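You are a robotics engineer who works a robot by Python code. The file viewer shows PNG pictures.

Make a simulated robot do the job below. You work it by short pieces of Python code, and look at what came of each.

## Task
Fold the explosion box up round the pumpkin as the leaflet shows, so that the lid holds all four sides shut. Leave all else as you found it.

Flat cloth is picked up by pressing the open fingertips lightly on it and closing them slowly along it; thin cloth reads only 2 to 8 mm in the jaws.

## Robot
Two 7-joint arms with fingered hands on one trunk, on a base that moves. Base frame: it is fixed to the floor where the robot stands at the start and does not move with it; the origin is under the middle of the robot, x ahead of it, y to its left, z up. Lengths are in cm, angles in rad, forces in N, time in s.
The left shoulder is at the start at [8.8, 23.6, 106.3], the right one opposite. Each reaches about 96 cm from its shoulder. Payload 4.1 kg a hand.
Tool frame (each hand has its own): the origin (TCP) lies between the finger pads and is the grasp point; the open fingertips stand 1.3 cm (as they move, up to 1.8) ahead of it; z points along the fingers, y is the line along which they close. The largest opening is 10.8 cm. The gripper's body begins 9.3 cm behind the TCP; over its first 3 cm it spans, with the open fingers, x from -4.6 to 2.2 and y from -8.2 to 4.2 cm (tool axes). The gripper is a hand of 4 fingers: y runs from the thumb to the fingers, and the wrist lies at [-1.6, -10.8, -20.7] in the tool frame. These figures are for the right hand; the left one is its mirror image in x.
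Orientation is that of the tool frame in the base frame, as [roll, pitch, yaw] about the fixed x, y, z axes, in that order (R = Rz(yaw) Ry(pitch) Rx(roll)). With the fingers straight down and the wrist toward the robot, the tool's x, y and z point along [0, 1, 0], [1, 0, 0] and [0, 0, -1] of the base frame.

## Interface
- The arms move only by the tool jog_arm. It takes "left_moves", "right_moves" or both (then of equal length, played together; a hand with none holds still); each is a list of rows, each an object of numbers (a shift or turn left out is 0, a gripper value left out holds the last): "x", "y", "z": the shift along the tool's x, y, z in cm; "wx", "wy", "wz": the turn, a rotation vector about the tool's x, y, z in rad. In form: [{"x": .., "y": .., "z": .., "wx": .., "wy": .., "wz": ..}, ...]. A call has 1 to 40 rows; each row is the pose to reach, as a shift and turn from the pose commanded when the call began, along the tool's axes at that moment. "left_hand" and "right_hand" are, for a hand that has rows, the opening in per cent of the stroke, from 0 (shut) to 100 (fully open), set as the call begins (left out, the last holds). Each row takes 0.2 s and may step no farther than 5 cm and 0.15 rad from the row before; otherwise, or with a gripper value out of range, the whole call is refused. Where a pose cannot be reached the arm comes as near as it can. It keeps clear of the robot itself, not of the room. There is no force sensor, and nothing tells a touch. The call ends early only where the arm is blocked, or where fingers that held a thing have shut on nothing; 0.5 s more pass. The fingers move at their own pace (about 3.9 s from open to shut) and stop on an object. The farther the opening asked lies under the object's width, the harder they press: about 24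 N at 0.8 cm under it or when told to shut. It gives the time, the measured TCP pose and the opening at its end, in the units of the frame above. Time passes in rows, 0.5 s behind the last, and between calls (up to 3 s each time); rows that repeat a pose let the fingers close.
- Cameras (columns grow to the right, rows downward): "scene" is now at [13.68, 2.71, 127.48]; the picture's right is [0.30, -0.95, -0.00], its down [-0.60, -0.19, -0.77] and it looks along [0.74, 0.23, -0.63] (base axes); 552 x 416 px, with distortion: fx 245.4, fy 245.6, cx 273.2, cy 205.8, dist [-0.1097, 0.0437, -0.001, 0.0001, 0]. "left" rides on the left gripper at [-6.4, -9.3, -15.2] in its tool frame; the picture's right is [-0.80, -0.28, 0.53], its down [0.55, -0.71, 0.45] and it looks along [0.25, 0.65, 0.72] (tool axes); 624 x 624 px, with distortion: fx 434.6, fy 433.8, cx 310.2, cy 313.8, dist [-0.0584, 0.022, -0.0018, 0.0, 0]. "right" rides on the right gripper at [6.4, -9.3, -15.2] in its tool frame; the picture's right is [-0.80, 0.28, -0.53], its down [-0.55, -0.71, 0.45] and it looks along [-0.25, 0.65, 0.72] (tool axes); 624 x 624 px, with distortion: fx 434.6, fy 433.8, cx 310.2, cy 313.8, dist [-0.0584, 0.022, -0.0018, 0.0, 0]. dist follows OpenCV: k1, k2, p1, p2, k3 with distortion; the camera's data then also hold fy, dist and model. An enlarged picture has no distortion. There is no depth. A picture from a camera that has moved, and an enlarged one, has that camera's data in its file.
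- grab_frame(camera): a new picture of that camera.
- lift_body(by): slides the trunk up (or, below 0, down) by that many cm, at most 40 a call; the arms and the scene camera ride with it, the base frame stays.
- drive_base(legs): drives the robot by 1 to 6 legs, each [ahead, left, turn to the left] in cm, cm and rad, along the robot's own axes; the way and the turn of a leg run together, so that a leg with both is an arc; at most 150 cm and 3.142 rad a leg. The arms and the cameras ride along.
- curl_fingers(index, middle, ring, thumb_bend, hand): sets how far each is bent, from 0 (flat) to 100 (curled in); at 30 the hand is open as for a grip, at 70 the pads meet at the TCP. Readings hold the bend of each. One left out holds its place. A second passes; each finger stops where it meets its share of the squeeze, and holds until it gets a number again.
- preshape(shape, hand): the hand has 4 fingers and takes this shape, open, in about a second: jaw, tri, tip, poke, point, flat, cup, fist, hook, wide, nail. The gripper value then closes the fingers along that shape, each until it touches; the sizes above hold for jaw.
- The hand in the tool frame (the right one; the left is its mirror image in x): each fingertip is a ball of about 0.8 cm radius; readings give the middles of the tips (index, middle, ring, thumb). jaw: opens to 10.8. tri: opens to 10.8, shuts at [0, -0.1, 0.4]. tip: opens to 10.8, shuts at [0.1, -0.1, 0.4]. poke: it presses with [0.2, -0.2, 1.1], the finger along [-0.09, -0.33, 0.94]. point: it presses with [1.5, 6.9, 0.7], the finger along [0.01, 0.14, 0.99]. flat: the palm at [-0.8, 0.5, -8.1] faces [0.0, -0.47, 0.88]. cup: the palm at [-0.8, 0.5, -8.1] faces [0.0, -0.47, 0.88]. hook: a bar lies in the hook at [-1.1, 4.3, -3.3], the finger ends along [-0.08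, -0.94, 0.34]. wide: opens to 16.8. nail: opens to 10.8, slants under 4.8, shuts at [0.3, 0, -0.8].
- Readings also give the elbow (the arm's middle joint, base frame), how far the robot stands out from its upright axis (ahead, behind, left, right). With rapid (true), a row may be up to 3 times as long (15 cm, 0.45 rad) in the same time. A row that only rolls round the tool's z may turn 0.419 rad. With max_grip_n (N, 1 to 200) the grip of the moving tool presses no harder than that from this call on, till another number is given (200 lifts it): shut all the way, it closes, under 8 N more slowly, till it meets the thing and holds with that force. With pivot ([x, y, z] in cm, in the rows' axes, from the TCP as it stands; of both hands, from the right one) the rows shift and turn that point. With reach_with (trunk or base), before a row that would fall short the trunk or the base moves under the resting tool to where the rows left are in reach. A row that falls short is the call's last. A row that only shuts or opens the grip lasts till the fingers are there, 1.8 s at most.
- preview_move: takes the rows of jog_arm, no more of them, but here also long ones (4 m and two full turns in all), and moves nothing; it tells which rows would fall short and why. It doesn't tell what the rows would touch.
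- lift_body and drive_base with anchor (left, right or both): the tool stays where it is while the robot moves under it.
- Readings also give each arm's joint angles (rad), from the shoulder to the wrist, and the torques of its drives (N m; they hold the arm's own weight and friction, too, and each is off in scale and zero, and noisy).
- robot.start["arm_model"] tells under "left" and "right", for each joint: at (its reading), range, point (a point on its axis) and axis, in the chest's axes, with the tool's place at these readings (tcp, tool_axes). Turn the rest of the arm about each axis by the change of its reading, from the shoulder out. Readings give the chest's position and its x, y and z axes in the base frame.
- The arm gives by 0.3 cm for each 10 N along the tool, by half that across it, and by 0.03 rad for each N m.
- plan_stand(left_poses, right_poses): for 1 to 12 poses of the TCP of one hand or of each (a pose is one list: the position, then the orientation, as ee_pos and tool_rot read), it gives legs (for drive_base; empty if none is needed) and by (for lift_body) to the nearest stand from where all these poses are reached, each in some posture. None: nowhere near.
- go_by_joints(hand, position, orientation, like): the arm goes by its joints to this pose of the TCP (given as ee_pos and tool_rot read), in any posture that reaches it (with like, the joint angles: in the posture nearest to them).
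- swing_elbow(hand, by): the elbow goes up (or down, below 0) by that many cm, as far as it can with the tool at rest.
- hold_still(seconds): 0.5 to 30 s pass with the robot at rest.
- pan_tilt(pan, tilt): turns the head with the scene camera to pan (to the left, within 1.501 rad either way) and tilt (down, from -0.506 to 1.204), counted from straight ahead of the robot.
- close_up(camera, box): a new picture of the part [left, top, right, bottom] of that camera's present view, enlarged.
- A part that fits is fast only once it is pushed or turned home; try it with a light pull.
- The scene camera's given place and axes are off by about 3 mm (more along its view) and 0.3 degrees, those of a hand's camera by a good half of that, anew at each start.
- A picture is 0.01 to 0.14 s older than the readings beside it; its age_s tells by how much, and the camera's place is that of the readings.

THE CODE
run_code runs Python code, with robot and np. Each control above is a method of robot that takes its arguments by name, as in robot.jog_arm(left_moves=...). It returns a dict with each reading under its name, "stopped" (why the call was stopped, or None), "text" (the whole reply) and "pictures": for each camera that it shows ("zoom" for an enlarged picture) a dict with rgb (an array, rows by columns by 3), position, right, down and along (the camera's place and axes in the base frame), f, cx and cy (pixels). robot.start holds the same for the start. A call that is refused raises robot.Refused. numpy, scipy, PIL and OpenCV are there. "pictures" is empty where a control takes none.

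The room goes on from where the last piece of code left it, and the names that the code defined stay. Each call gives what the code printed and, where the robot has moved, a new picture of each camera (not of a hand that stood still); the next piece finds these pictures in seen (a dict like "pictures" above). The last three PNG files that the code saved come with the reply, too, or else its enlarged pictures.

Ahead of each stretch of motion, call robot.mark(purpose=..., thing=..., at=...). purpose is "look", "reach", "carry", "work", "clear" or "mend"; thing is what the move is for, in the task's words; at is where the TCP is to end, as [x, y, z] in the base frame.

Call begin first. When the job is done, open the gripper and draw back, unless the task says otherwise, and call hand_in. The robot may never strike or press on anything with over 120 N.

Request:
begin()

```text
The code runs in /workdir/runs/start0.
t: 0.0
left_ee_pos: [49.73, 29.04, 99.85]
left_tool_rot: [-3.14, 0.0, 1.571]
left_width: 10.77
left_shape: jaw
left_bend: [30.0, 30.0, 30.0, 30.0]
left_fingertips: [[-0.91, 6.16, 0.33], [0.94, 6.16, 0.35], [2.74, 6.13, -0.05], [0.7, -6.08, 0.22]]
left_joint angles: [0.979, 1.44, -0.379, 2.154, -1.758, 1.606, -2.241]
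left_joint torques: [14.27, 11.29, 8.18, -2.33, 0.1, -0.39, 0.0]
left_elbow: [24.76, 58.49, 109.44]
right_ee_pos: [66.97, -7.99, 93.19]
right_tool_rot: [-3.14, 0.0, 1.571]
right_width: 10.81
right_shape: jaw
right_bend: [30.0, 30.0, 30.0, 30.0]
right_fingertips: [[0.93, 6.07, 0.33], [-0.91, 6.2, 0.41], [-2.82, 6.16, 0.0], [-0.62, -6.04, 0.23]]
right_joint angles: [1.541, 0.864, -1.159, 1.642, -2.007, 1.408, -2.019]
right_joint torques: [29.85, 9.69, 8.39, -2.81, 0.08, -0.26, 0.0]
right_elbow: [43.21, -40.31, 112.86]
trunk travel left (down, up): [-56.0, 38.0]
robot x, y, heading: [-0.43, -0.05, 0.001]
stands out: [75.1, 28.9, 66.3, 47.3]
chest position: [0.44, 0.15, 105.37]
chest axes: [[1.0, 0.0, -0.0041], [0.0, 1.0, -0.001], [0.0041, 0.001, 1.0]]
head pan, tilt: [0.307, 0.681]
at 0 s; pictures: scene, right, left
```

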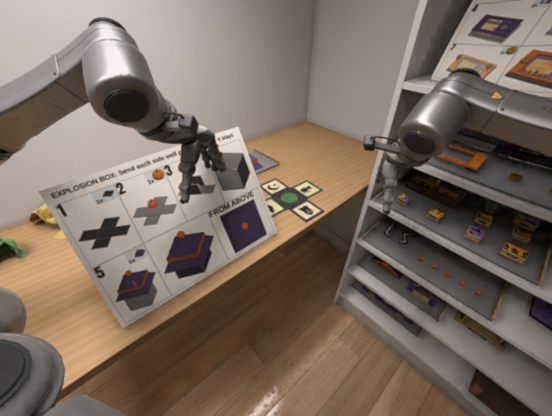

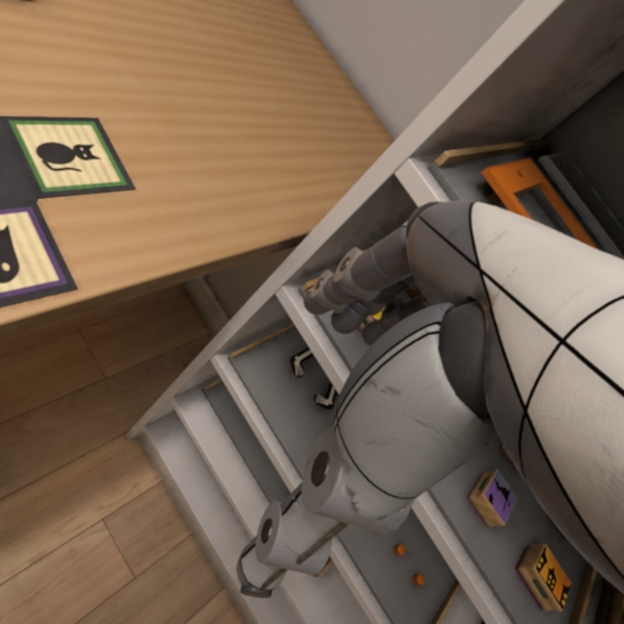

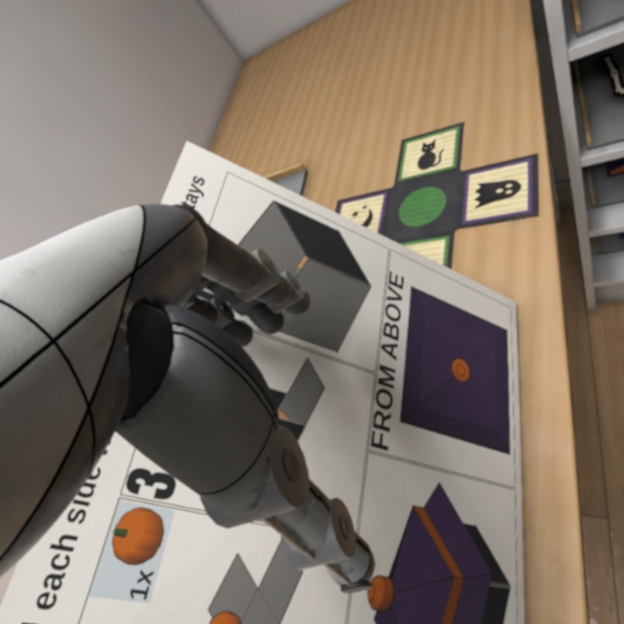

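```python
import numpy as np
from PIL import Image
print(robot.start.keys())
print(robot.start['arm_model'])
r=robot.close_up(camera='scene', box=[30,110,290,335])
Image.fromarray(r['pictures']['zoom']['rgb']).save('a.png')
print(r['text'])
r=robot.close_up(camera='scene', box=[220,125,350,235])
Image.fromarray(r['pictures']['zoom']['rgb']).save('b.png')
print({k:v for k,v in r['pictures']['zoom'].items() if k!='rgb'})
print({k:v for k,v in robot.start['pictures']['scene'].items() if k!='rgb'})
```

```text
dict_keys(['stopped', 'text', 't', 'left_ee_pos', 'left_tool_rot', 'left_width', 'left_shape', 'left_bend', 'left_fingertips', 'left_joint angles', 'left_joint torques', 'left_elbow', 'right_ee_pos', 'right_tool_rot', 'right_width', 'right_shape', 'right_bend', 'right_fingertips', 'right_joint angles', 'right_joint torques', 'right_elbow', 'trunk travel left (down, up)', 'robot x, y, heading', 'stands out', 'chest position', 'chest axes', 'head pan, tilt', 'pictures', 'arm_model'])
{'left': {'at': [0.97896, 1.4392, -0.37839, 2.15391, -1.75755, 1.60553, -2.24118], 'range': [[-1.15192, 2.96706], [-0.40143, 2.56563], [-2.56563, 2.56563], [0.03491, 2.51327], [-2.86234, 2.86234], [-2.00713, 2.00713], [-3.00197, 3.00197]], 'point': [[6.57, 16.46, 0.07], [8.37, 23.54, 1.01], [12.36, 34.3, 1.55], [24.16, 58.39, 4.46], [31.45, 52.02, 9.74], [38.0, 30.39, 15.7], [41.34, 30.39, 11.33]], 'axis': [[0.0012, -0.9551, -0.2964], [0.5547, -0.246, 0.7948], [-0.347, -0.9367, -0.0477], [0.4979, -0.1408, -0.8557], [-0.4724, 0.7835, -0.4038], [0.6222, 0.6209, 0.4769], [-0.6075, -0.0012, 0.7943]], 'slides': [False, False, False, False, False, False, False], 'tcp': [48.97, 28.8, -4.92], 'tool_axes': [[-0.0004, 1.0, 0.0013], [1.0, 0.0004, 0.0072], [0.0072, 0.0013, -1.0]]}, 'right': {'at': [1.54147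, 0.86341, -1.15838, 1.64323, -2.00643, 1.40883, -2.01952], 'range': [[-1.15192, 2.96706], [-0.40143, 2.56563], [-2.56563, 2.56563], [0.03491, 2.51327], [-2.86234, 2.86234], [-2.00713, 2.00713], [-3.00197, 3.00197]], 'point': [[6.57, -16.67, 0.04], [8.74, -23.41, 2.06], [18.44, -29.35, 3.64], [42.65, -40.53, 7.76], [50.05, -32.57, 9.63], [55.21, -9.78, 9.05], [58.55, -9.78, 4.68]], 'axis': [[-0.0012, -0.9556, 0.2946], [-0.0254, -0.2945, -0.9553], [0.8445, -0.5177, 0.1372], [-0.1912, -0.0523, 0.9802], [0.4379, 0.8892, 0.1328], [-0.7157, 0.4342, -0.547], [0.6075, 0.0007, -0.7943]], 'slides': [False, False, False, False, False, False, False], 'tcp': [66.18, -8.15, -11.57], 'tool_axes': [[-0.0002, 1.0, 0.0008], [1.0, 0.0001, 0.0072], [0.0072, 0.0008, -1.0]]}}
1.73 times; it has an f, cx and cy of its own
{'position': array([ 13.68,   2.71, 127.48]), 'right': array([ 3.022e-01, -9.533e-01, -3.000e-04]), 'down': array([-0.6031, -0.1909, -0.7745]), 'along': array([ 0.7382,  0.2342, -0.6326]), 'f': 915.1, 'cx': 230.5, 'cy': 307.0, 'age_s': 0.038}
{'position': array([ 13.68,   2.71, 127.48]), 'right': array([ 3.022e-01, -9.533e-01, -3.000e-04]), 'down': array([-0.6031, -0.1909, -0.7745]), 'along': array([ 0.7382,  0.2342, -0.6326]), 'f': 245.4, 'cx': 273.2, 'cy': 205.8, 'fy': 245.6, 'dist': array([-1.097e-01,  4.370e-02, -1.000e-03,  1.000e-04,  0.000e+00]), 'model': 'radial', 'age_s': 0.038}
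at 0 s; pictures: a.png, b.png
```

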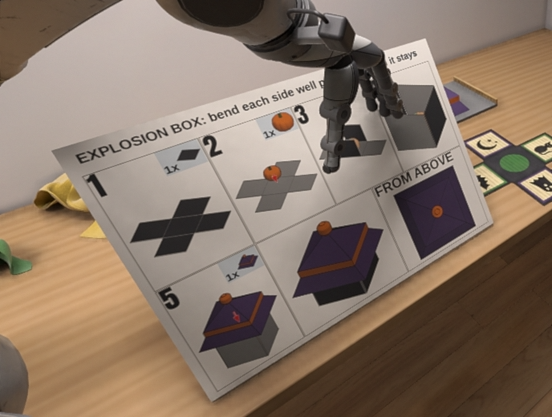

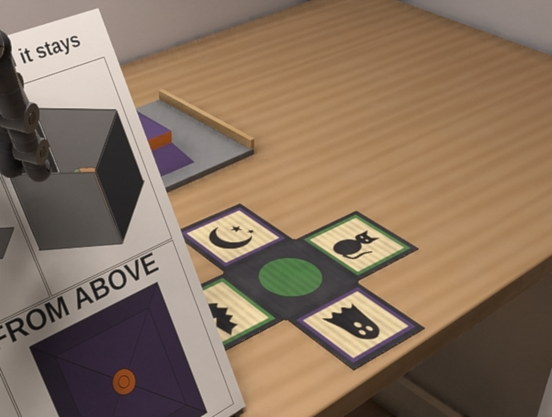

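```python
def cu(cam,box,name):
    r=robot.close_up(camera=cam, box=box)
    p=r['pictures']['zoom']
    Image.fromarray(p['rgb']).save(name)
    return p
cu('scene',[160,125,260,200],'a.png')
cu('scene',[95,220,220,320],'b.png')
cu('left',[150,130,420,400],'c.png')
```

```text
at 0 s; pictures: a.png, b.png, c.png
```

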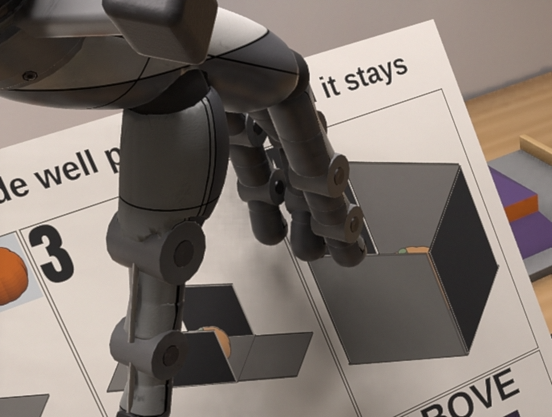

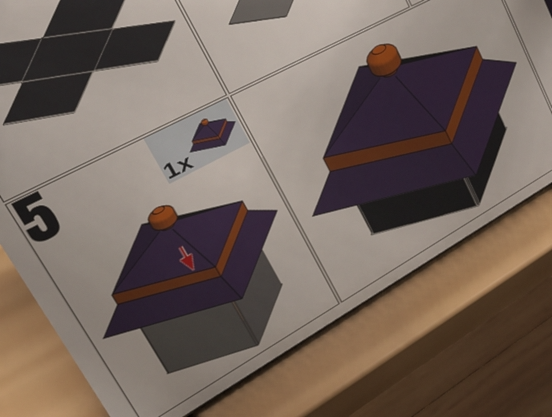

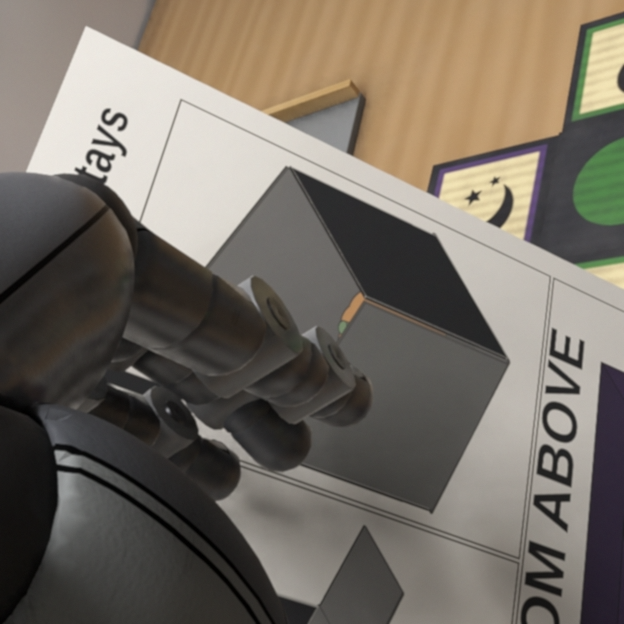

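```python
import cv2
from scipy.spatial.transform import Rotation as Rot
np.set_printoptions(precision=2,suppress=True,linewidth=150)
def ray(p,u,v):
    if 'dist' in p and p.get('dist') is not None:
        K=np.array([[p['f'],0,p['cx']],[0,p.get('fy',p['f']),p['cy']],[0,0,1.]])
        xy=cv2.undistortPointsIter(np.array([[[u,v]]],float),K,np.array(p['dist'],float),None,None,(cv2.TERM_CRITERIA_COUNT|cv2.TERM_CRITERIA_EPS,50,1e-9))[0,0]
    else:
        xy=np.array([(u-p['cx'])/p['f'],(v-p['cy'])/p.get('fy',p['f'])])
    d=xy[0]*np.array(p['right'])+xy[1]*np.array(p['down'])+np.array(p['along'])
    return np.array(p['position'],float),d/np.linalg.norm(d)
def onz(p,u,v,z):
    o,d=ray(p,u,v); return o+d*(z-o[2])/d[2]
def tri(*obs):
    A=np.zeros((3,3));b=np.zeros(3)
    rs=[ray(*o) for o in obs]
    for o,d in rs:
        M=np.eye(3)-np.outer(d,d);A+=M;b+=M@o
    X=np.linalg.solve(A,b)
    return X,[round(float(np.linalg.norm(np.cross(X-o,d))),2) for o,d in rs]
def proj(p,X):
    X=np.atleast_2d(np.array(X,float))-np.array(p['position'])
    x=X@np.array(p['right']);y=X@np.array(p['down']);z=X@np.array(p['along'])
    x=x/z;y=y/z
    if 'dist' in p and p.get('dist') is not None:
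        k1,k2,p1,p2,k3=p['dist'];r2=x*x+y*y;f=1+k1*r2+k2*r2*r2+k3*r2**3
        x,y=x*f+2*p1*x*y+p2*(r2+2*x*x),y*f+p1*(r2+2*y*y)+2*p2*x*y
    return np.stack([p['f']*x+p['cx'],p.get('fy',p['f'])*y+p['cy']],1)
P0=robot.start['pictures']
S,L,Rr=P0['scene'],P0['left'],P0['right']
print('green',tri((S,289,197.5),(L,422.5,207)))
# ghost outer corners, cat outer corners
print('ghost c1',tri((L,538,154),(Rr,77,289)))
print('cat c1',tri((L,464,123),(Rr,135,189)))
print('cat c2',tri((L,401,139),(Rr,99,118)))
print('inner',tri((L,460,169),(Rr,38,197)))
for k in P0: Image.fromarray(P0[k]['rgb']).resize((P0[k]['rgb'].shape[1]*2,P0[k]['rgb'].shape[0]*2),Image.LANCZOS).save(k+'0.png')
```

```text
green (array([79.53, 17.84, 76.24]), [0.07, 0.07])
ghost c1 (array([74.84,  5.41, 77.36]), [0.15, 0.15])
cat c1 (array([86.49,  7.68, 77.19]), [0.06, 0.06])
cat c2 (array([91.11, 14.48, 77.49]), [0.12, 0.12])
inner (array([79.58, 12.08, 77.69]), [0.1, 0.1])
at 0 s; pictures: scene0.png, right0.png, left0.png
```

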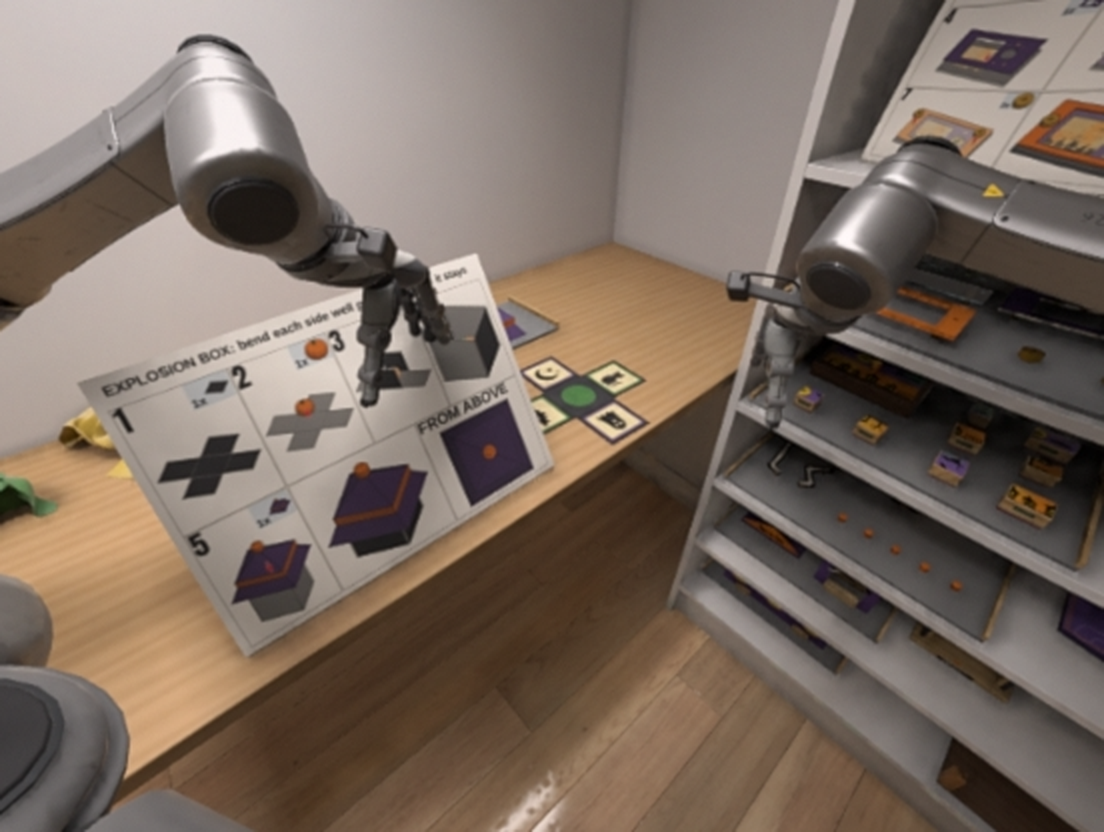

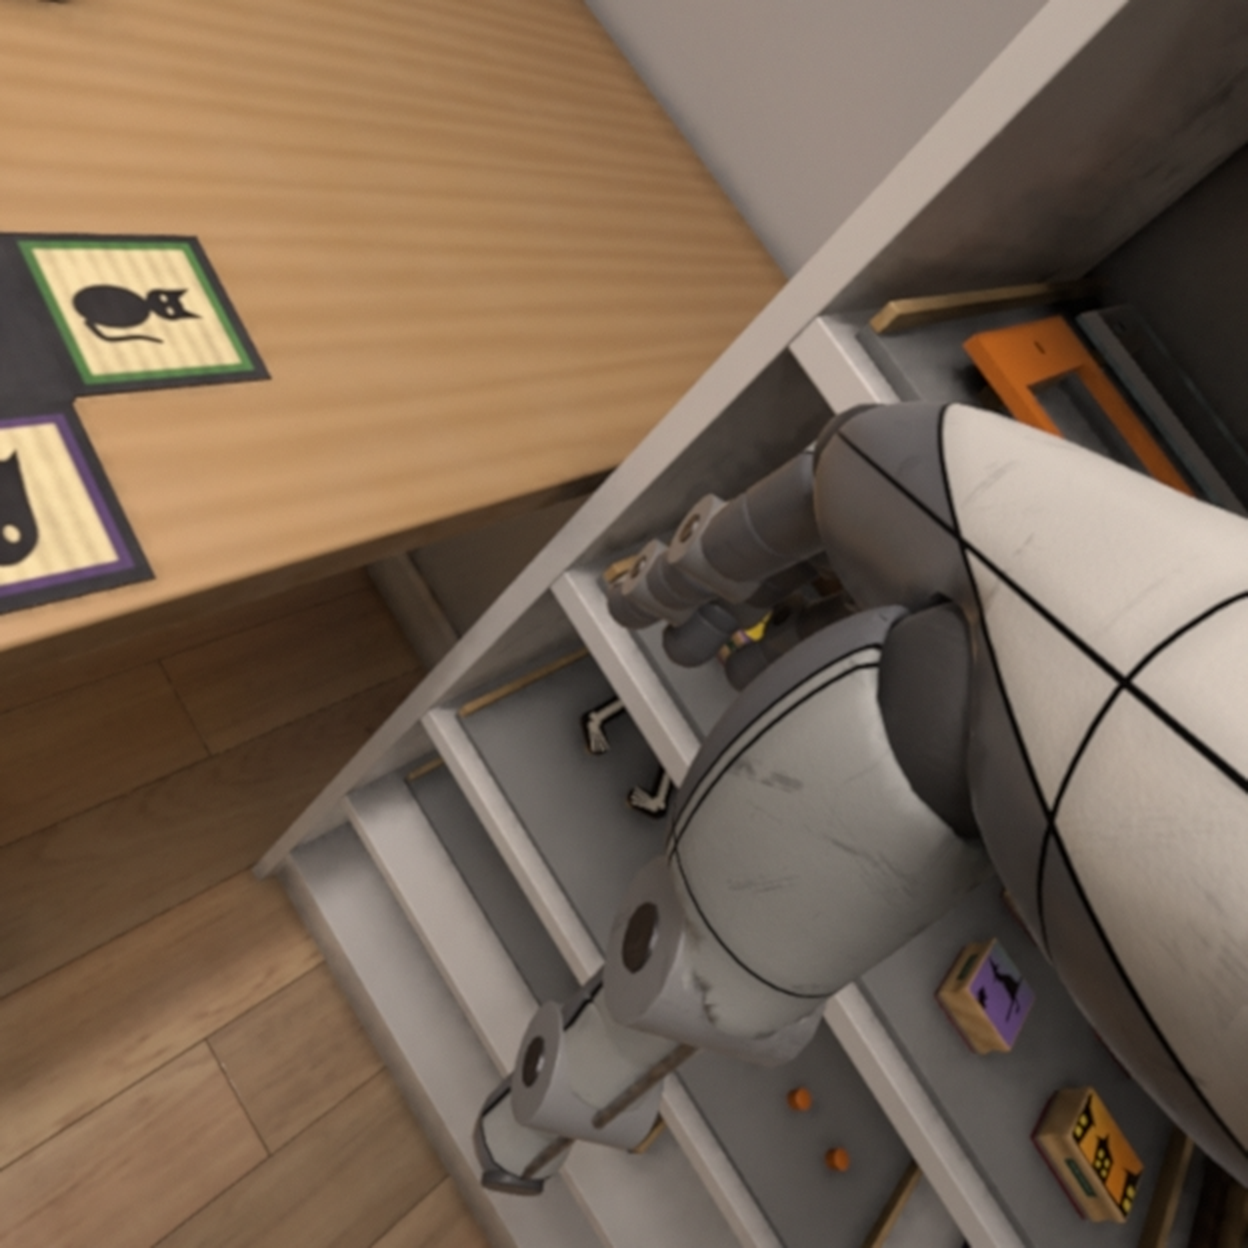

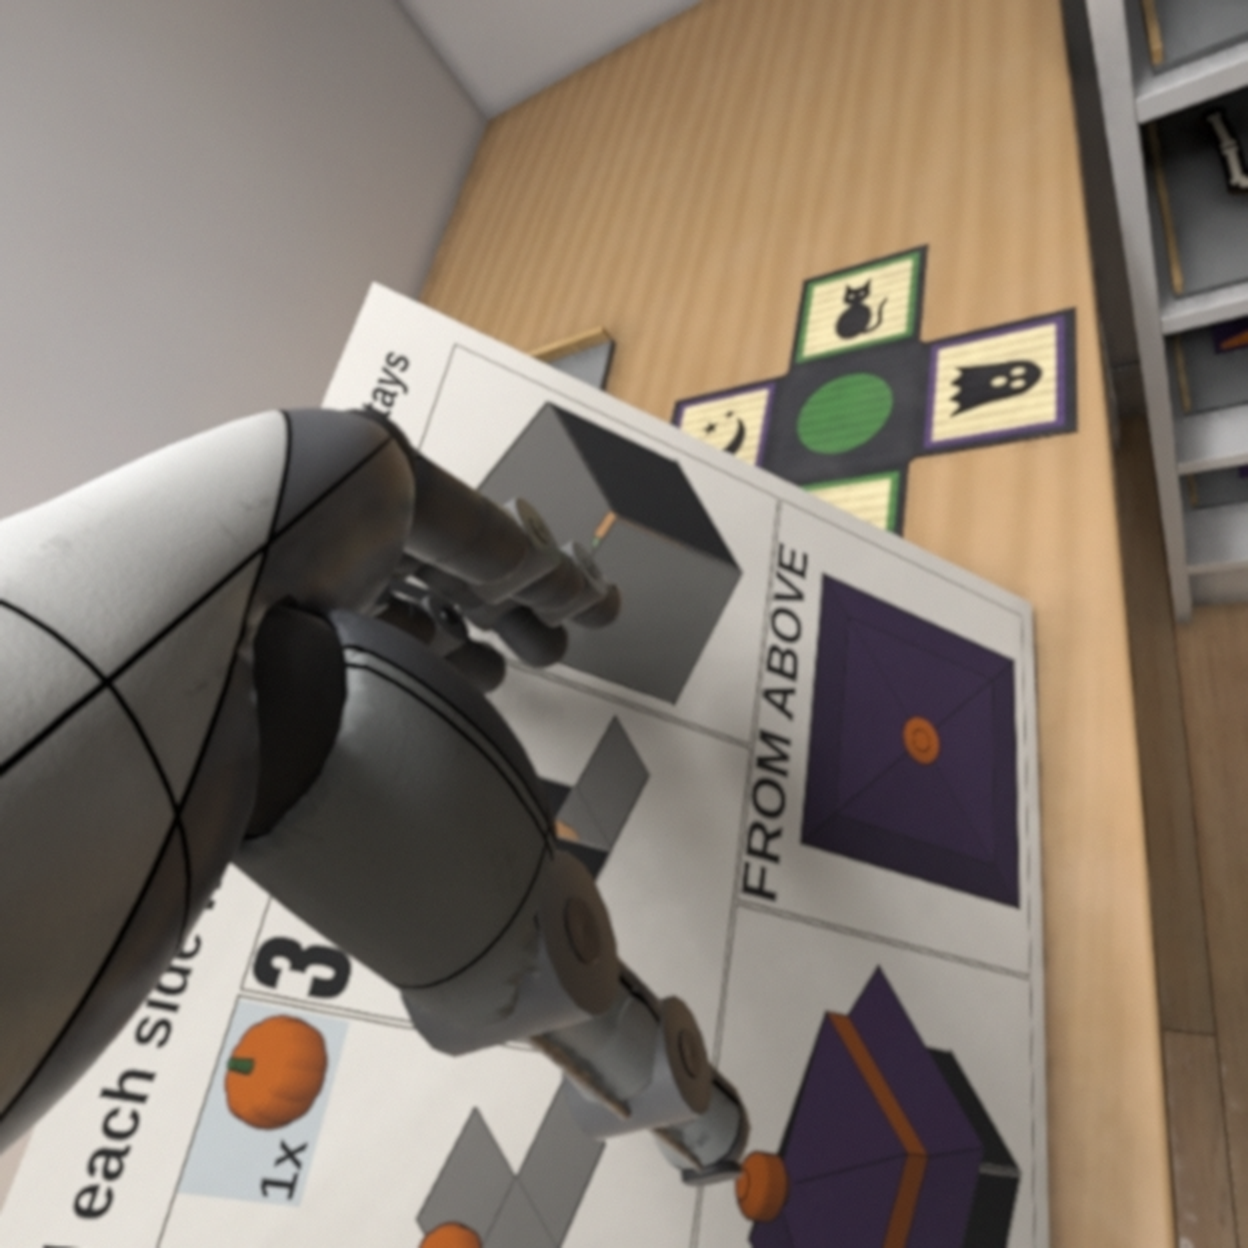

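```python
ZT=77.1
def s2(u,v,z): return onz(S,u/2-0.25,v/2-0.25,z)
def l2(u,v,z): return onz(L,u/2-0.25,v/2-0.25,z)
def r2(u,v,z): return onz(Rr,u/2-0.25,v/2-0.25,z)
print('table edge',s2(130,772,ZT),s2(400,598,ZT),s2(733,372,ZT), l2(1175,1240,ZT), l2(1062,20,ZT), r2(0,650,ZT), r2(610,470,ZT))
print('table back',s2(613,243,ZT),s2(0,460,ZT),l2(490,120,ZT))
print('leaflet bottom',s2(248,656,ZT),s2(554,467,ZT),l2(1035,603,ZT))
print('leaflet top right',tri((S,475/2,254/2),(L,373/2,282/2)))
zt=tri((S,475/2,254/2),(L,373/2,282/2))[0][2]
print('leaflet top left',s2(79,383,zt))
print('shelf foot',s2(670,605,0),r2(255,875,0),l2(1180,620,0),tri((S,335,302.5),(Rr,127.5,437.5)))
print('shelf front floor',s2(1000,832,0),r2(505,1248,0))
print('tray corner',s2(559,328,ZT),l2(613,347,ZT), s2(515,300,ZT+1))
print('box',[l2(*q,ZT) for q in [(928,245),(804,279),(1076,308),(1077,430),(920,338),(910,458),(786,374),(675,400)]])
print(robot.start['stands out'])
cu('scene',[230,135,290,180],'a.png')
cu('scene',[340,150,552,310],'b.png')
cu('scene',[340,256,552,416],'c.png')
```

```text
table edge [13.15 41.36 77.1 ] [35.87 27.15 77.1 ] [93.83 -7.68 77.1 ] [39.11 25.99 77.1 ] [97.49 -8.99 77.1 ] [69.57  7.43 77.1 ] [95.51 -8.27 77.1 ]
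table back [151.3   26.43  77.1 ] [35.74 98.16 77.1 ] [154.55  27.36  77.1 ]
leaflet bottom [24.59 38.97 77.1 ] [60.96 16.65 77.1 ] [61.64 16.72 77.1 ]
leaflet top right (array([ 69.08,  29.91, 103.95]), [0.18, 0.18])
leaflet top left [ 32.49  51.88 103.95]
shelf foot [91.05 -9.09  0.  ] [90.42 -8.35  0.  ] [91.52 -7.59  0.  ] (array([89.77, -8.69,  1.96]), [0.38, 0.38])
shelf front floor [ 59.99 -80.57   0.  ] [ 66.59 -54.28   0.  ]
tray corner [99.31 27.25 77.1 ] [99.44 27.91 77.1 ] [106.7   39.66  78.1 ]
box [array([86.83,  7.59, 77.1 ]), array([91.7 , 14.35, 77.1 ]), array([75.31,  5.31, 77.1 ]), array([68.55,  9.9 , 77.1 ]), array([80.39, 11.93, 77.1 ]), array([73.15, 16.77, 77.1 ]), array([84.84, 19.13, 77.1 ]), array([89.52, 25.97, 77.1 ])]
[75.1, 28.9, 66.3, 47.3]
at 0 s; pictures: a.png, b.png, c.png
```

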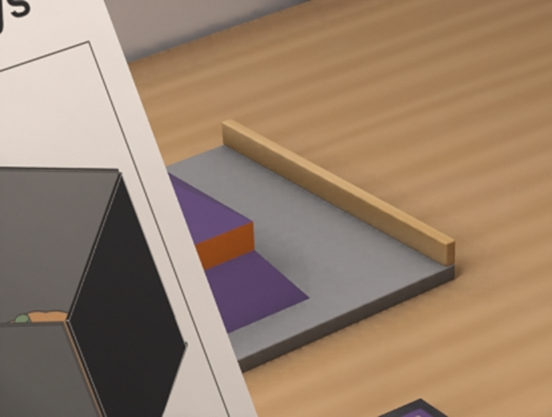

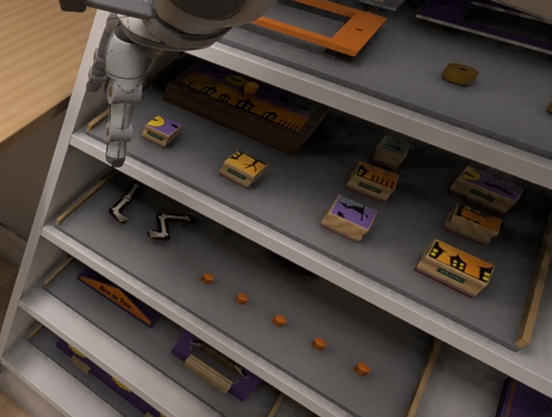

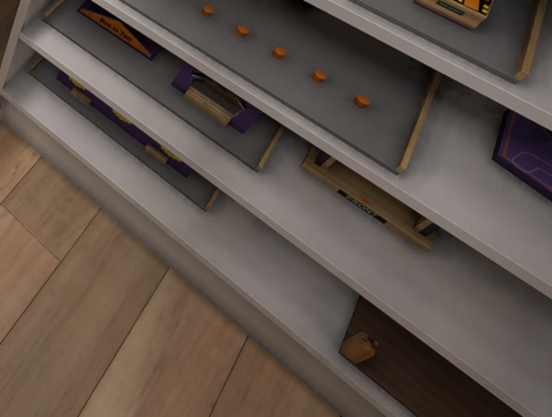

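```python
pa=cu('right',[60,105,164,209],'a.png')
pb=cu('right',[0,215,104,319],'b.png')
pc=cu('scene',[245,165,337,234],'c.png')
```

```text
at 0 s; pictures: a.png, b.png, c.png
```

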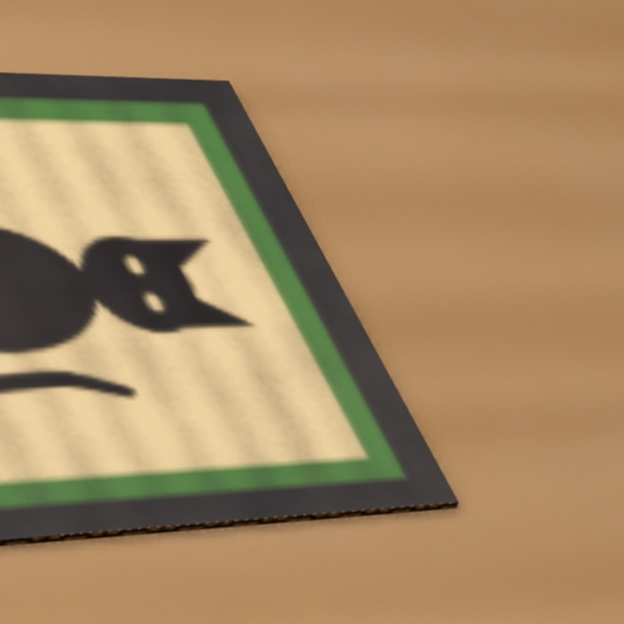

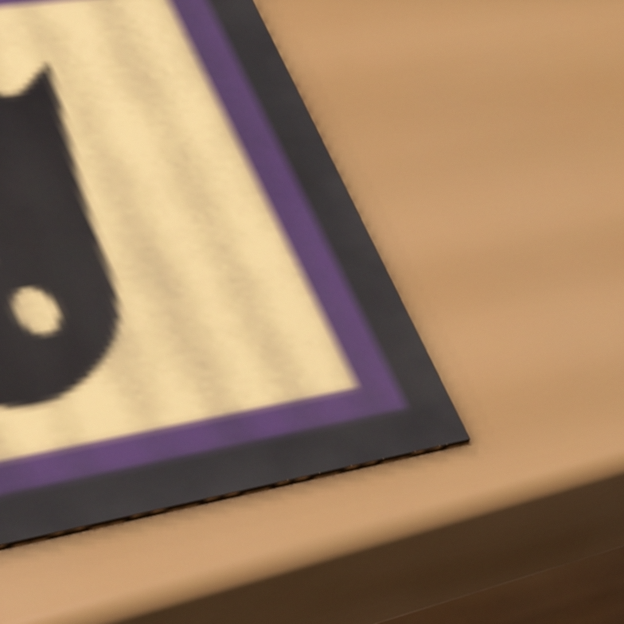

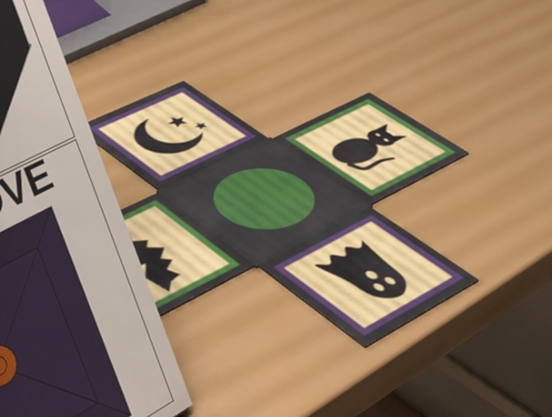

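```python
a=Image.fromarray(pa['rgb']).crop((340,460,480,540)).resize((1120,640),Image.BICUBIC)
b=Image.fromarray(pb['rgb']).crop((350,400,490,480)).resize((1120,640),Image.BICUBIC)
im=Image.new('RGB',(1120,1280));im.paste(a,(0,0));im.paste(b,(0,640));im.save('a.png')
cu('right',[210,500,314,604],'b.png')
cu('right',[290,240,394,344],'c.png')
```

```text
at 0 s; pictures: a.png, b.png, c.png
```

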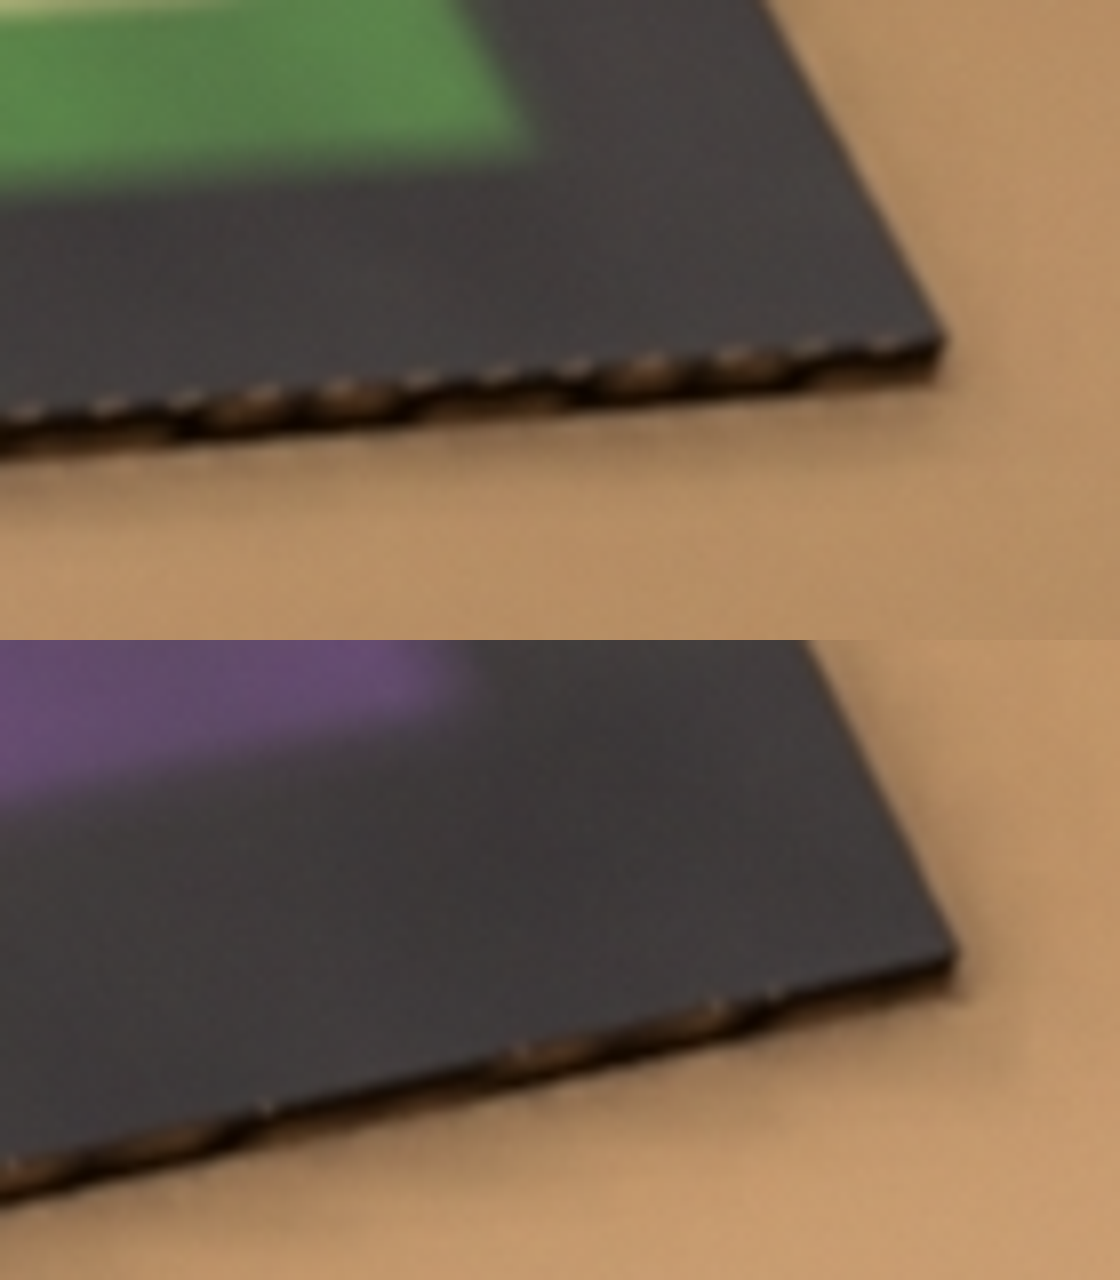

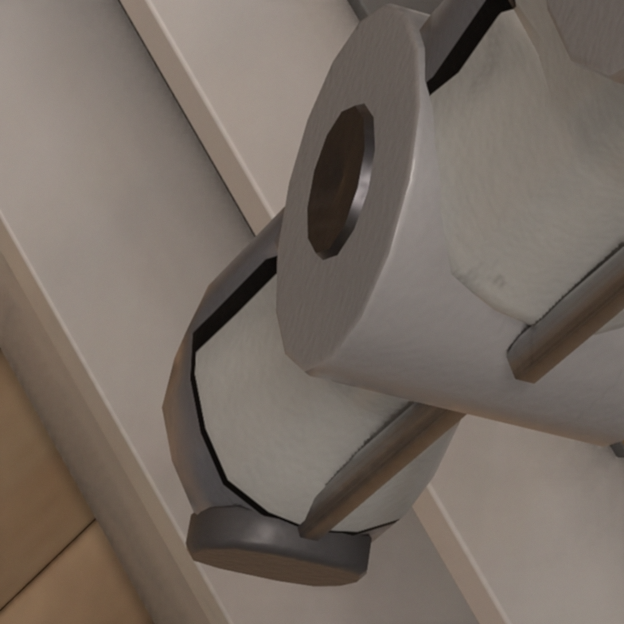

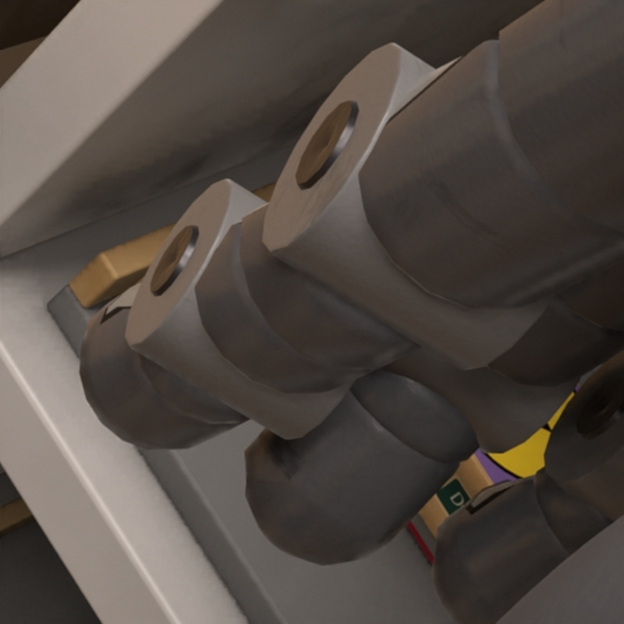

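```python
robot.mark(purpose='look',thing='floor and shelf beside the table',at=robot.start['right_ee_pos'])
r=robot.pan_tilt(pan=-0.35,tilt=1.05)
last=r
print(r['text'])
Image.fromarray(r['pictures']['scene']['rgb']).resize((1104,832),Image.LANCZOS).save('a.png')
S1=r['pictures']['scene']
```

```text
t: 1.4
left_ee_pos: [49.71, 29.04, 99.84]
left_tool_rot: [-3.14, 0.002, 1.571]
left_width: 10.77
left_shape: jaw
left_bend: [30.0, 30.0, 30.0, 30.0]
left_fingertips: [[-0.91, 6.16, 0.33], [0.94, 6.16, 0.35], [2.74, 6.13, -0.05], [0.7, -6.08, 0.22]]
left_joint angles: [0.979, 1.44, -0.379, 2.154, -1.756, 1.606, -2.241]
left_joint torques: [14.16, 10.88, 8.14, -2.47, 0.16, -0.35, 0.0]
left_elbow: [24.76, 58.49, 109.44]
right_ee_pos: [67.0, -8.01, 93.21]
right_tool_rot: [-3.14, 0.0, 1.571]
right_width: 10.81
right_shape: jaw
right_bend: [30.0, 30.0, 30.0, 30.0]
right_fingertips: [[0.93, 6.07, 0.33], [-0.91, 6.2, 0.41], [-2.82, 6.16, 0.0], [-0.62, -6.04, 0.23]]
right_joint angles: [1.543, 0.862, -1.159, 1.641, -2.005, 1.41, -2.021]
right_joint torques: [30.4, 8.65, 8.22, -3.06, 0.17, -0.36, 0.05]
right_elbow: [43.23, -40.35, 113.25]
trunk travel left (down, up): [-56.0, 38.0]
robot x, y, heading: [-0.43, -0.05, 0.001]
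stands out: [75.2, 28.9, 66.3, 47.3]
chest position: [0.44, 0.15, 105.37]
chest axes: [[1.0, 0.0, -0.0041], [0.0, 1.0, -0.0009], [0.0041, 0.0009, 1.0]]
head pan, tilt: [-0.351, 1.049]
Traceback (most recent call last):
  File "code7", line 5, in <module>
    Image.fromarray(r['pictures']['scene']['rgb']).resize((1104,832),Image.LANCZOS).save('a.png')
                    ~~~~~~~~~~~~~^^^^^^^^^
KeyError: 'scene'
at 1 s; pictures: scene
```

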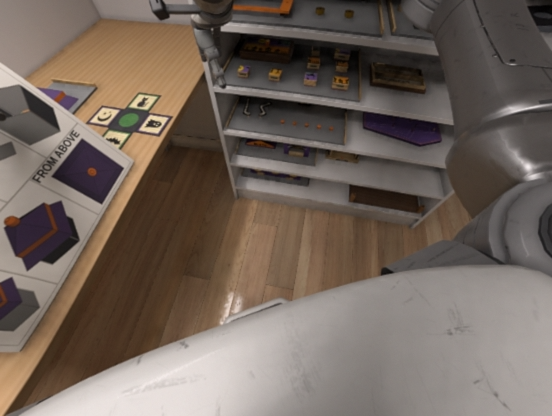

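```python
S1=seen['scene']
for z in (15,25,35,45): print(z,onz(S1,225,320,z),onz(S1,281,298,z),onz(S1,290,300,z))
TH=np.deg2rad(58.7)
U=np.array([np.cos(TH),np.sin(TH),0]);V=np.array([-np.sin(TH),np.cos(TH),0]);Z=np.array([0,0,1.])
C0=np.array([79.0,17.95,0])
RT=np.stack([U,V,Z],1)
def toT(X): return (np.array(X,float)-C0)@RT
def frT(X): return np.array(X,float)@RT.T+C0
print('shelf feet',toT(onz(S1,236,198,0)),toT(onz(S1,413,228,0)))
print('table edge',toT(onz(S1,10,405,ZT)),toT(onz(S1,203,68,ZT)))
print('robot',toT([0,0,0]))
AM=robot.start['arm_model']
def fk(side,q,chest_p,chest_R):
    m=AM[side];R=np.eye(3);t=np.zeros(3);pts=[];axs=[]
    for i in range(7):
        p=np.array(m['point'][i]);a=np.array(m['axis'][i]);a=a/np.linalg.norm(a)
        pts.append(R@p+t);axs.append(R@a)
        Ri=Rot.from_rotvec(a*(q[i]-m['at'][i])).as_matrix()
        t=R@(p-Ri@p)+t;R=R@Ri
    tcp=R@np.array(m['tcp'])+t;Rt=R@np.array(m['tool_axes']).T
    return chest_R@tcp+chest_p,chest_R@Rt,np.array(pts)@chest_R.T+chest_p,np.array(axs)@chest_R.T
def chest(r): return np.array(r['chest position']),np.array(r['chest axes']).T
for s in ('left','right'):
    p,R,pts,_=fk(s,last[s+'_joint angles'],*chest(last));print(s,p,last[s+'_ee_pos']);print(toT(pts))
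p1=cu('scene',[20,60,112,129],'a.png')
p2=cu('scene',[80,85,180,160],'b.png')
```

```text
15 [25.96 13.69 15.  ] [ 26.44 -11.38  15.  ] [ 24.33 -14.69  15.  ]
25 [24.66 12.24 25.  ] [ 25.1  -10.54  25.  ] [ 23.18 -13.55  25.  ]
35 [23.37 10.79 35.  ] [23.76 -9.7  35.  ] [ 22.03 -12.41  35.  ]
45 [22.07  9.35 45.  ] [22.42 -8.86 45.  ] [ 20.88 -11.27  45.  ]
shelf feet [-15.81 -23.65   0.  ] [-120.33  -23.98   -0.  ]
table edge [-13.41  63.88  77.1 ] [-12.46 -28.69  77.1 ]
robot [-56.38  58.18   0.  ]
left [ 49.34  28.96 100.2 ] [49.71, 29.04, 99.84]
[[-38.54  60.82 105.4 ]
 [-31.56  62.95 106.32]
 [-20.29  65.14 106.84]
 [  6.43  67.58 109.7 ]
 [  4.79  58.02 114.95]
 [-10.27  41.16 120.89]
 [ -8.55  38.33 116.5 ]]
right [66.58 -7.97 93.57] [67.0, -8.01, 93.21]
[[-66.85  43.6  105.4 ]
 [-71.48  38.24 107.42]
 [-71.49  26.87 108.97]
 [-68.41   0.37 113.03]
 [-57.76  -1.83 114.86]
 [-35.6    5.6  114.25]
 [-33.89   2.76 109.86]]
at 1 s; pictures: a.png, b.png
```

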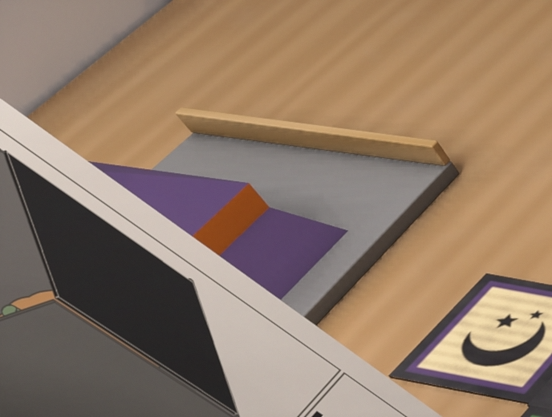

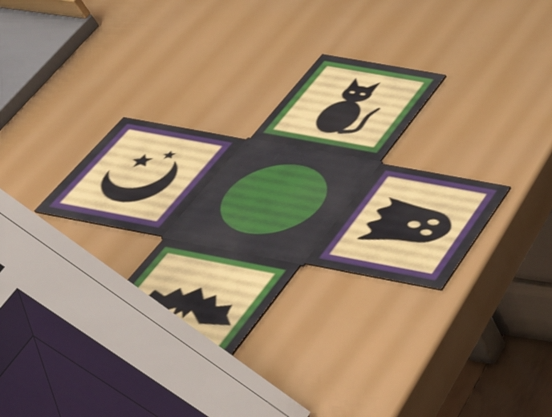

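```python
print(proj(S1,[[67-6.04,-8.0-0.62,93],[67+6.1,-8.0-0.9,92.8]]))
pa=cu('scene',[175,25,267,94],'a.png')
Image.fromarray(pa['rgb']).crop((130,100,400,400)).resize((1080,1200),Image.BICUBIC).save('a.png')
pb=cu('left',[300,500,404,604],'b.png')
pc=cu('right',[210,500,314,604],'c.png')
def toolR(r,s): return Rot.from_euler('xyz',r[s+'_tool_rot']).as_matrix()
def tips(r,s): return np.array(r[s+'_fingertips'])@toolR(r,s).T+np.array(r[s+'_ee_pos'])
t=tips(last,'right')[3];R=toolR(last,'right')
print(proj(pc,[t,t+R[:,0],t+R[:,1],t+R[:,2]]),pc['f'])
```

```text
[[222.53  83.26]
 [212.2   56.41]]
[[308.59 343.7 ]
 [170.78 275.64]
 [365.09 173.97]
 [237.85 349.03]] 2457.7
at 1 s; pictures: a.png, b.png, c.png
```

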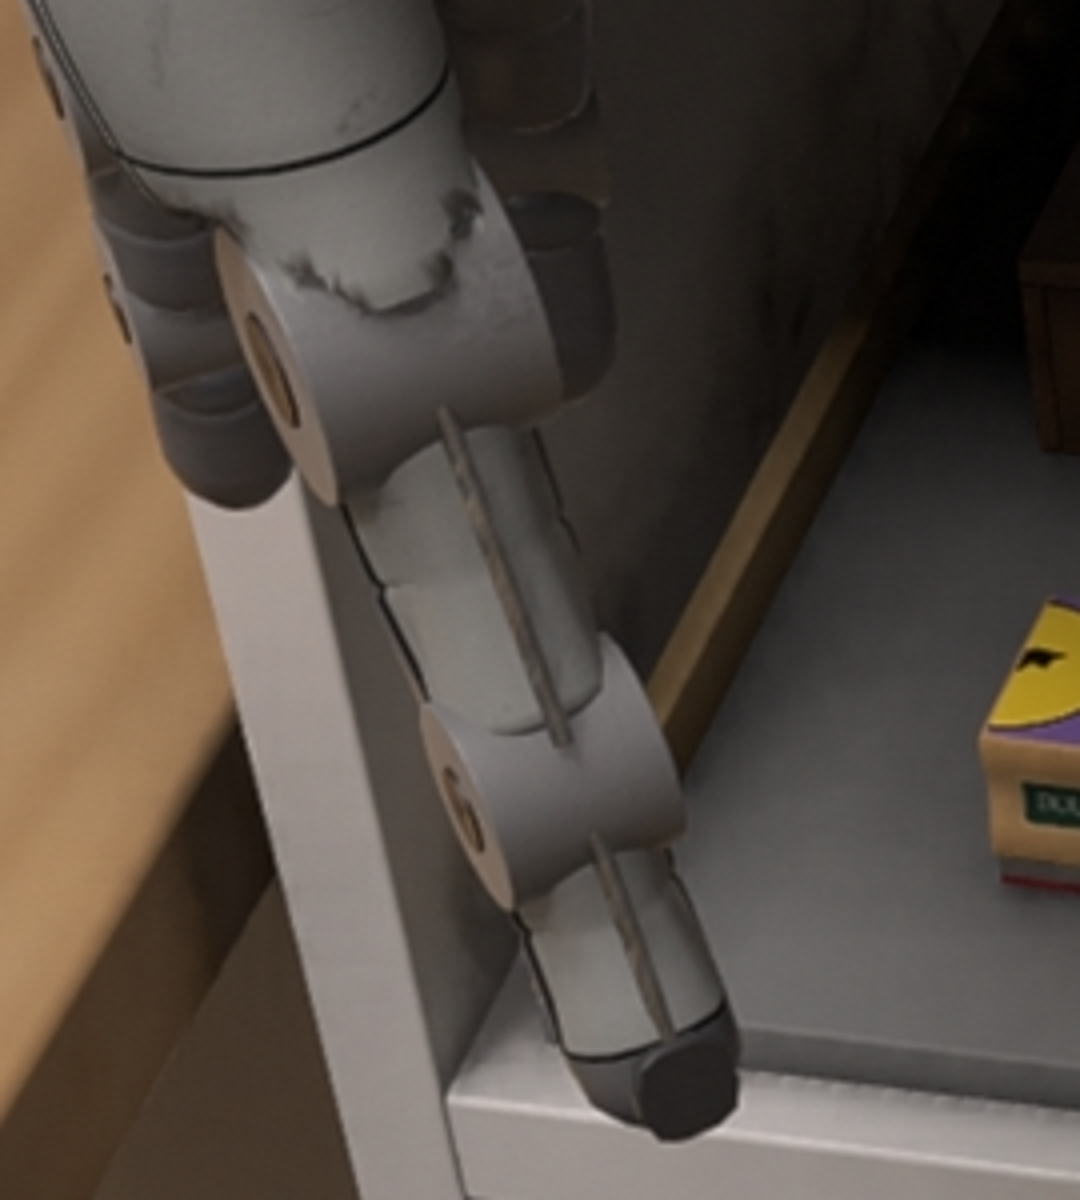

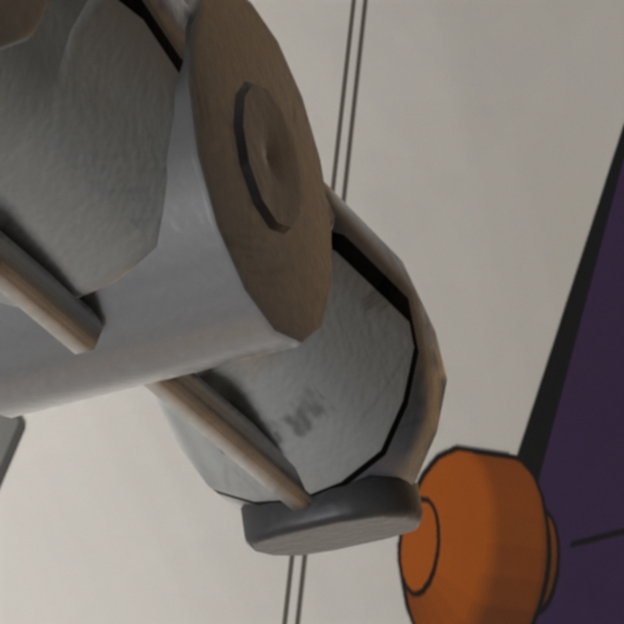

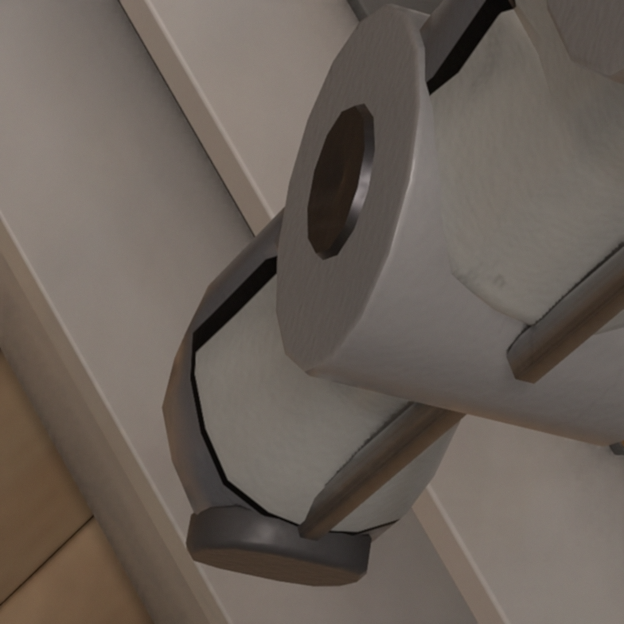

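```python
r=robot.preview_move(right_moves=[dict(x=20,y=10,z=0)])
print(r)
def Rtool(yaw,tilt=0,side=0):
    # yaw: direction of tool y in table frame (deg, 0=+u, 90=+v); tilt>0: fingers down, thumb up; side: turn about the level y
    a=np.deg2rad(yaw);y=np.cos(a)*U+np.sin(a)*V;z=-Z;x=np.cross(y,z)
    R=np.stack([x,y,z],1)
    return R@Rot.from_rotvec([0,np.deg2rad(side),0]).as_matrix()@Rot.from_rotvec([np.deg2rad(tilt),0,0]).as_matrix()
def pose(pT,R): return list(map(float,frT(pT)))+list(map(float,Rot.from_matrix(R).as_euler('xyz')))
print(Rtool(0,30).T@RT)
r=robot.plan_stand(right_poses=[pose([26,-2,85],Rtool(0)),pose([0,0,80],Rtool(0)),pose([26,8,80],Rtool(0))],left_poses=[pose([-5,0,78],Rtool(-60))])
print(r)
```

```text
{'stopped': None, 'text': 'every row is in reach\nright fingertips at the last pose, as now bent (base frame): [[82.9, 12.8, 92.9], [83.0, 10.9, 92.9], [83.0, 9.1, 93.3], [70.7, 11.2, 93.1]]', 'every row is in reach': '', 'right fingertips at the last pose, as now bent (base frame)': [[82.9, 12.8, 92.9], [83.0, 10.9, 92.9], [83.0, 9.1, 93.3], [70.7, 11.2, 93.1]], 'pictures': {}}
[[ 0.    1.    0.  ]
 [ 0.87 -0.   -0.5 ]
 [-0.5  -0.   -0.87]]
{'stopped': None, 'text': 'legs: [[37.5, 15.0, 0.0]]\nby: 10.0', 'legs': [[37.5, 15.0, 0.0]], 'by': 10.0, 'pictures': {}}
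at 1 s; pictures: scene
```

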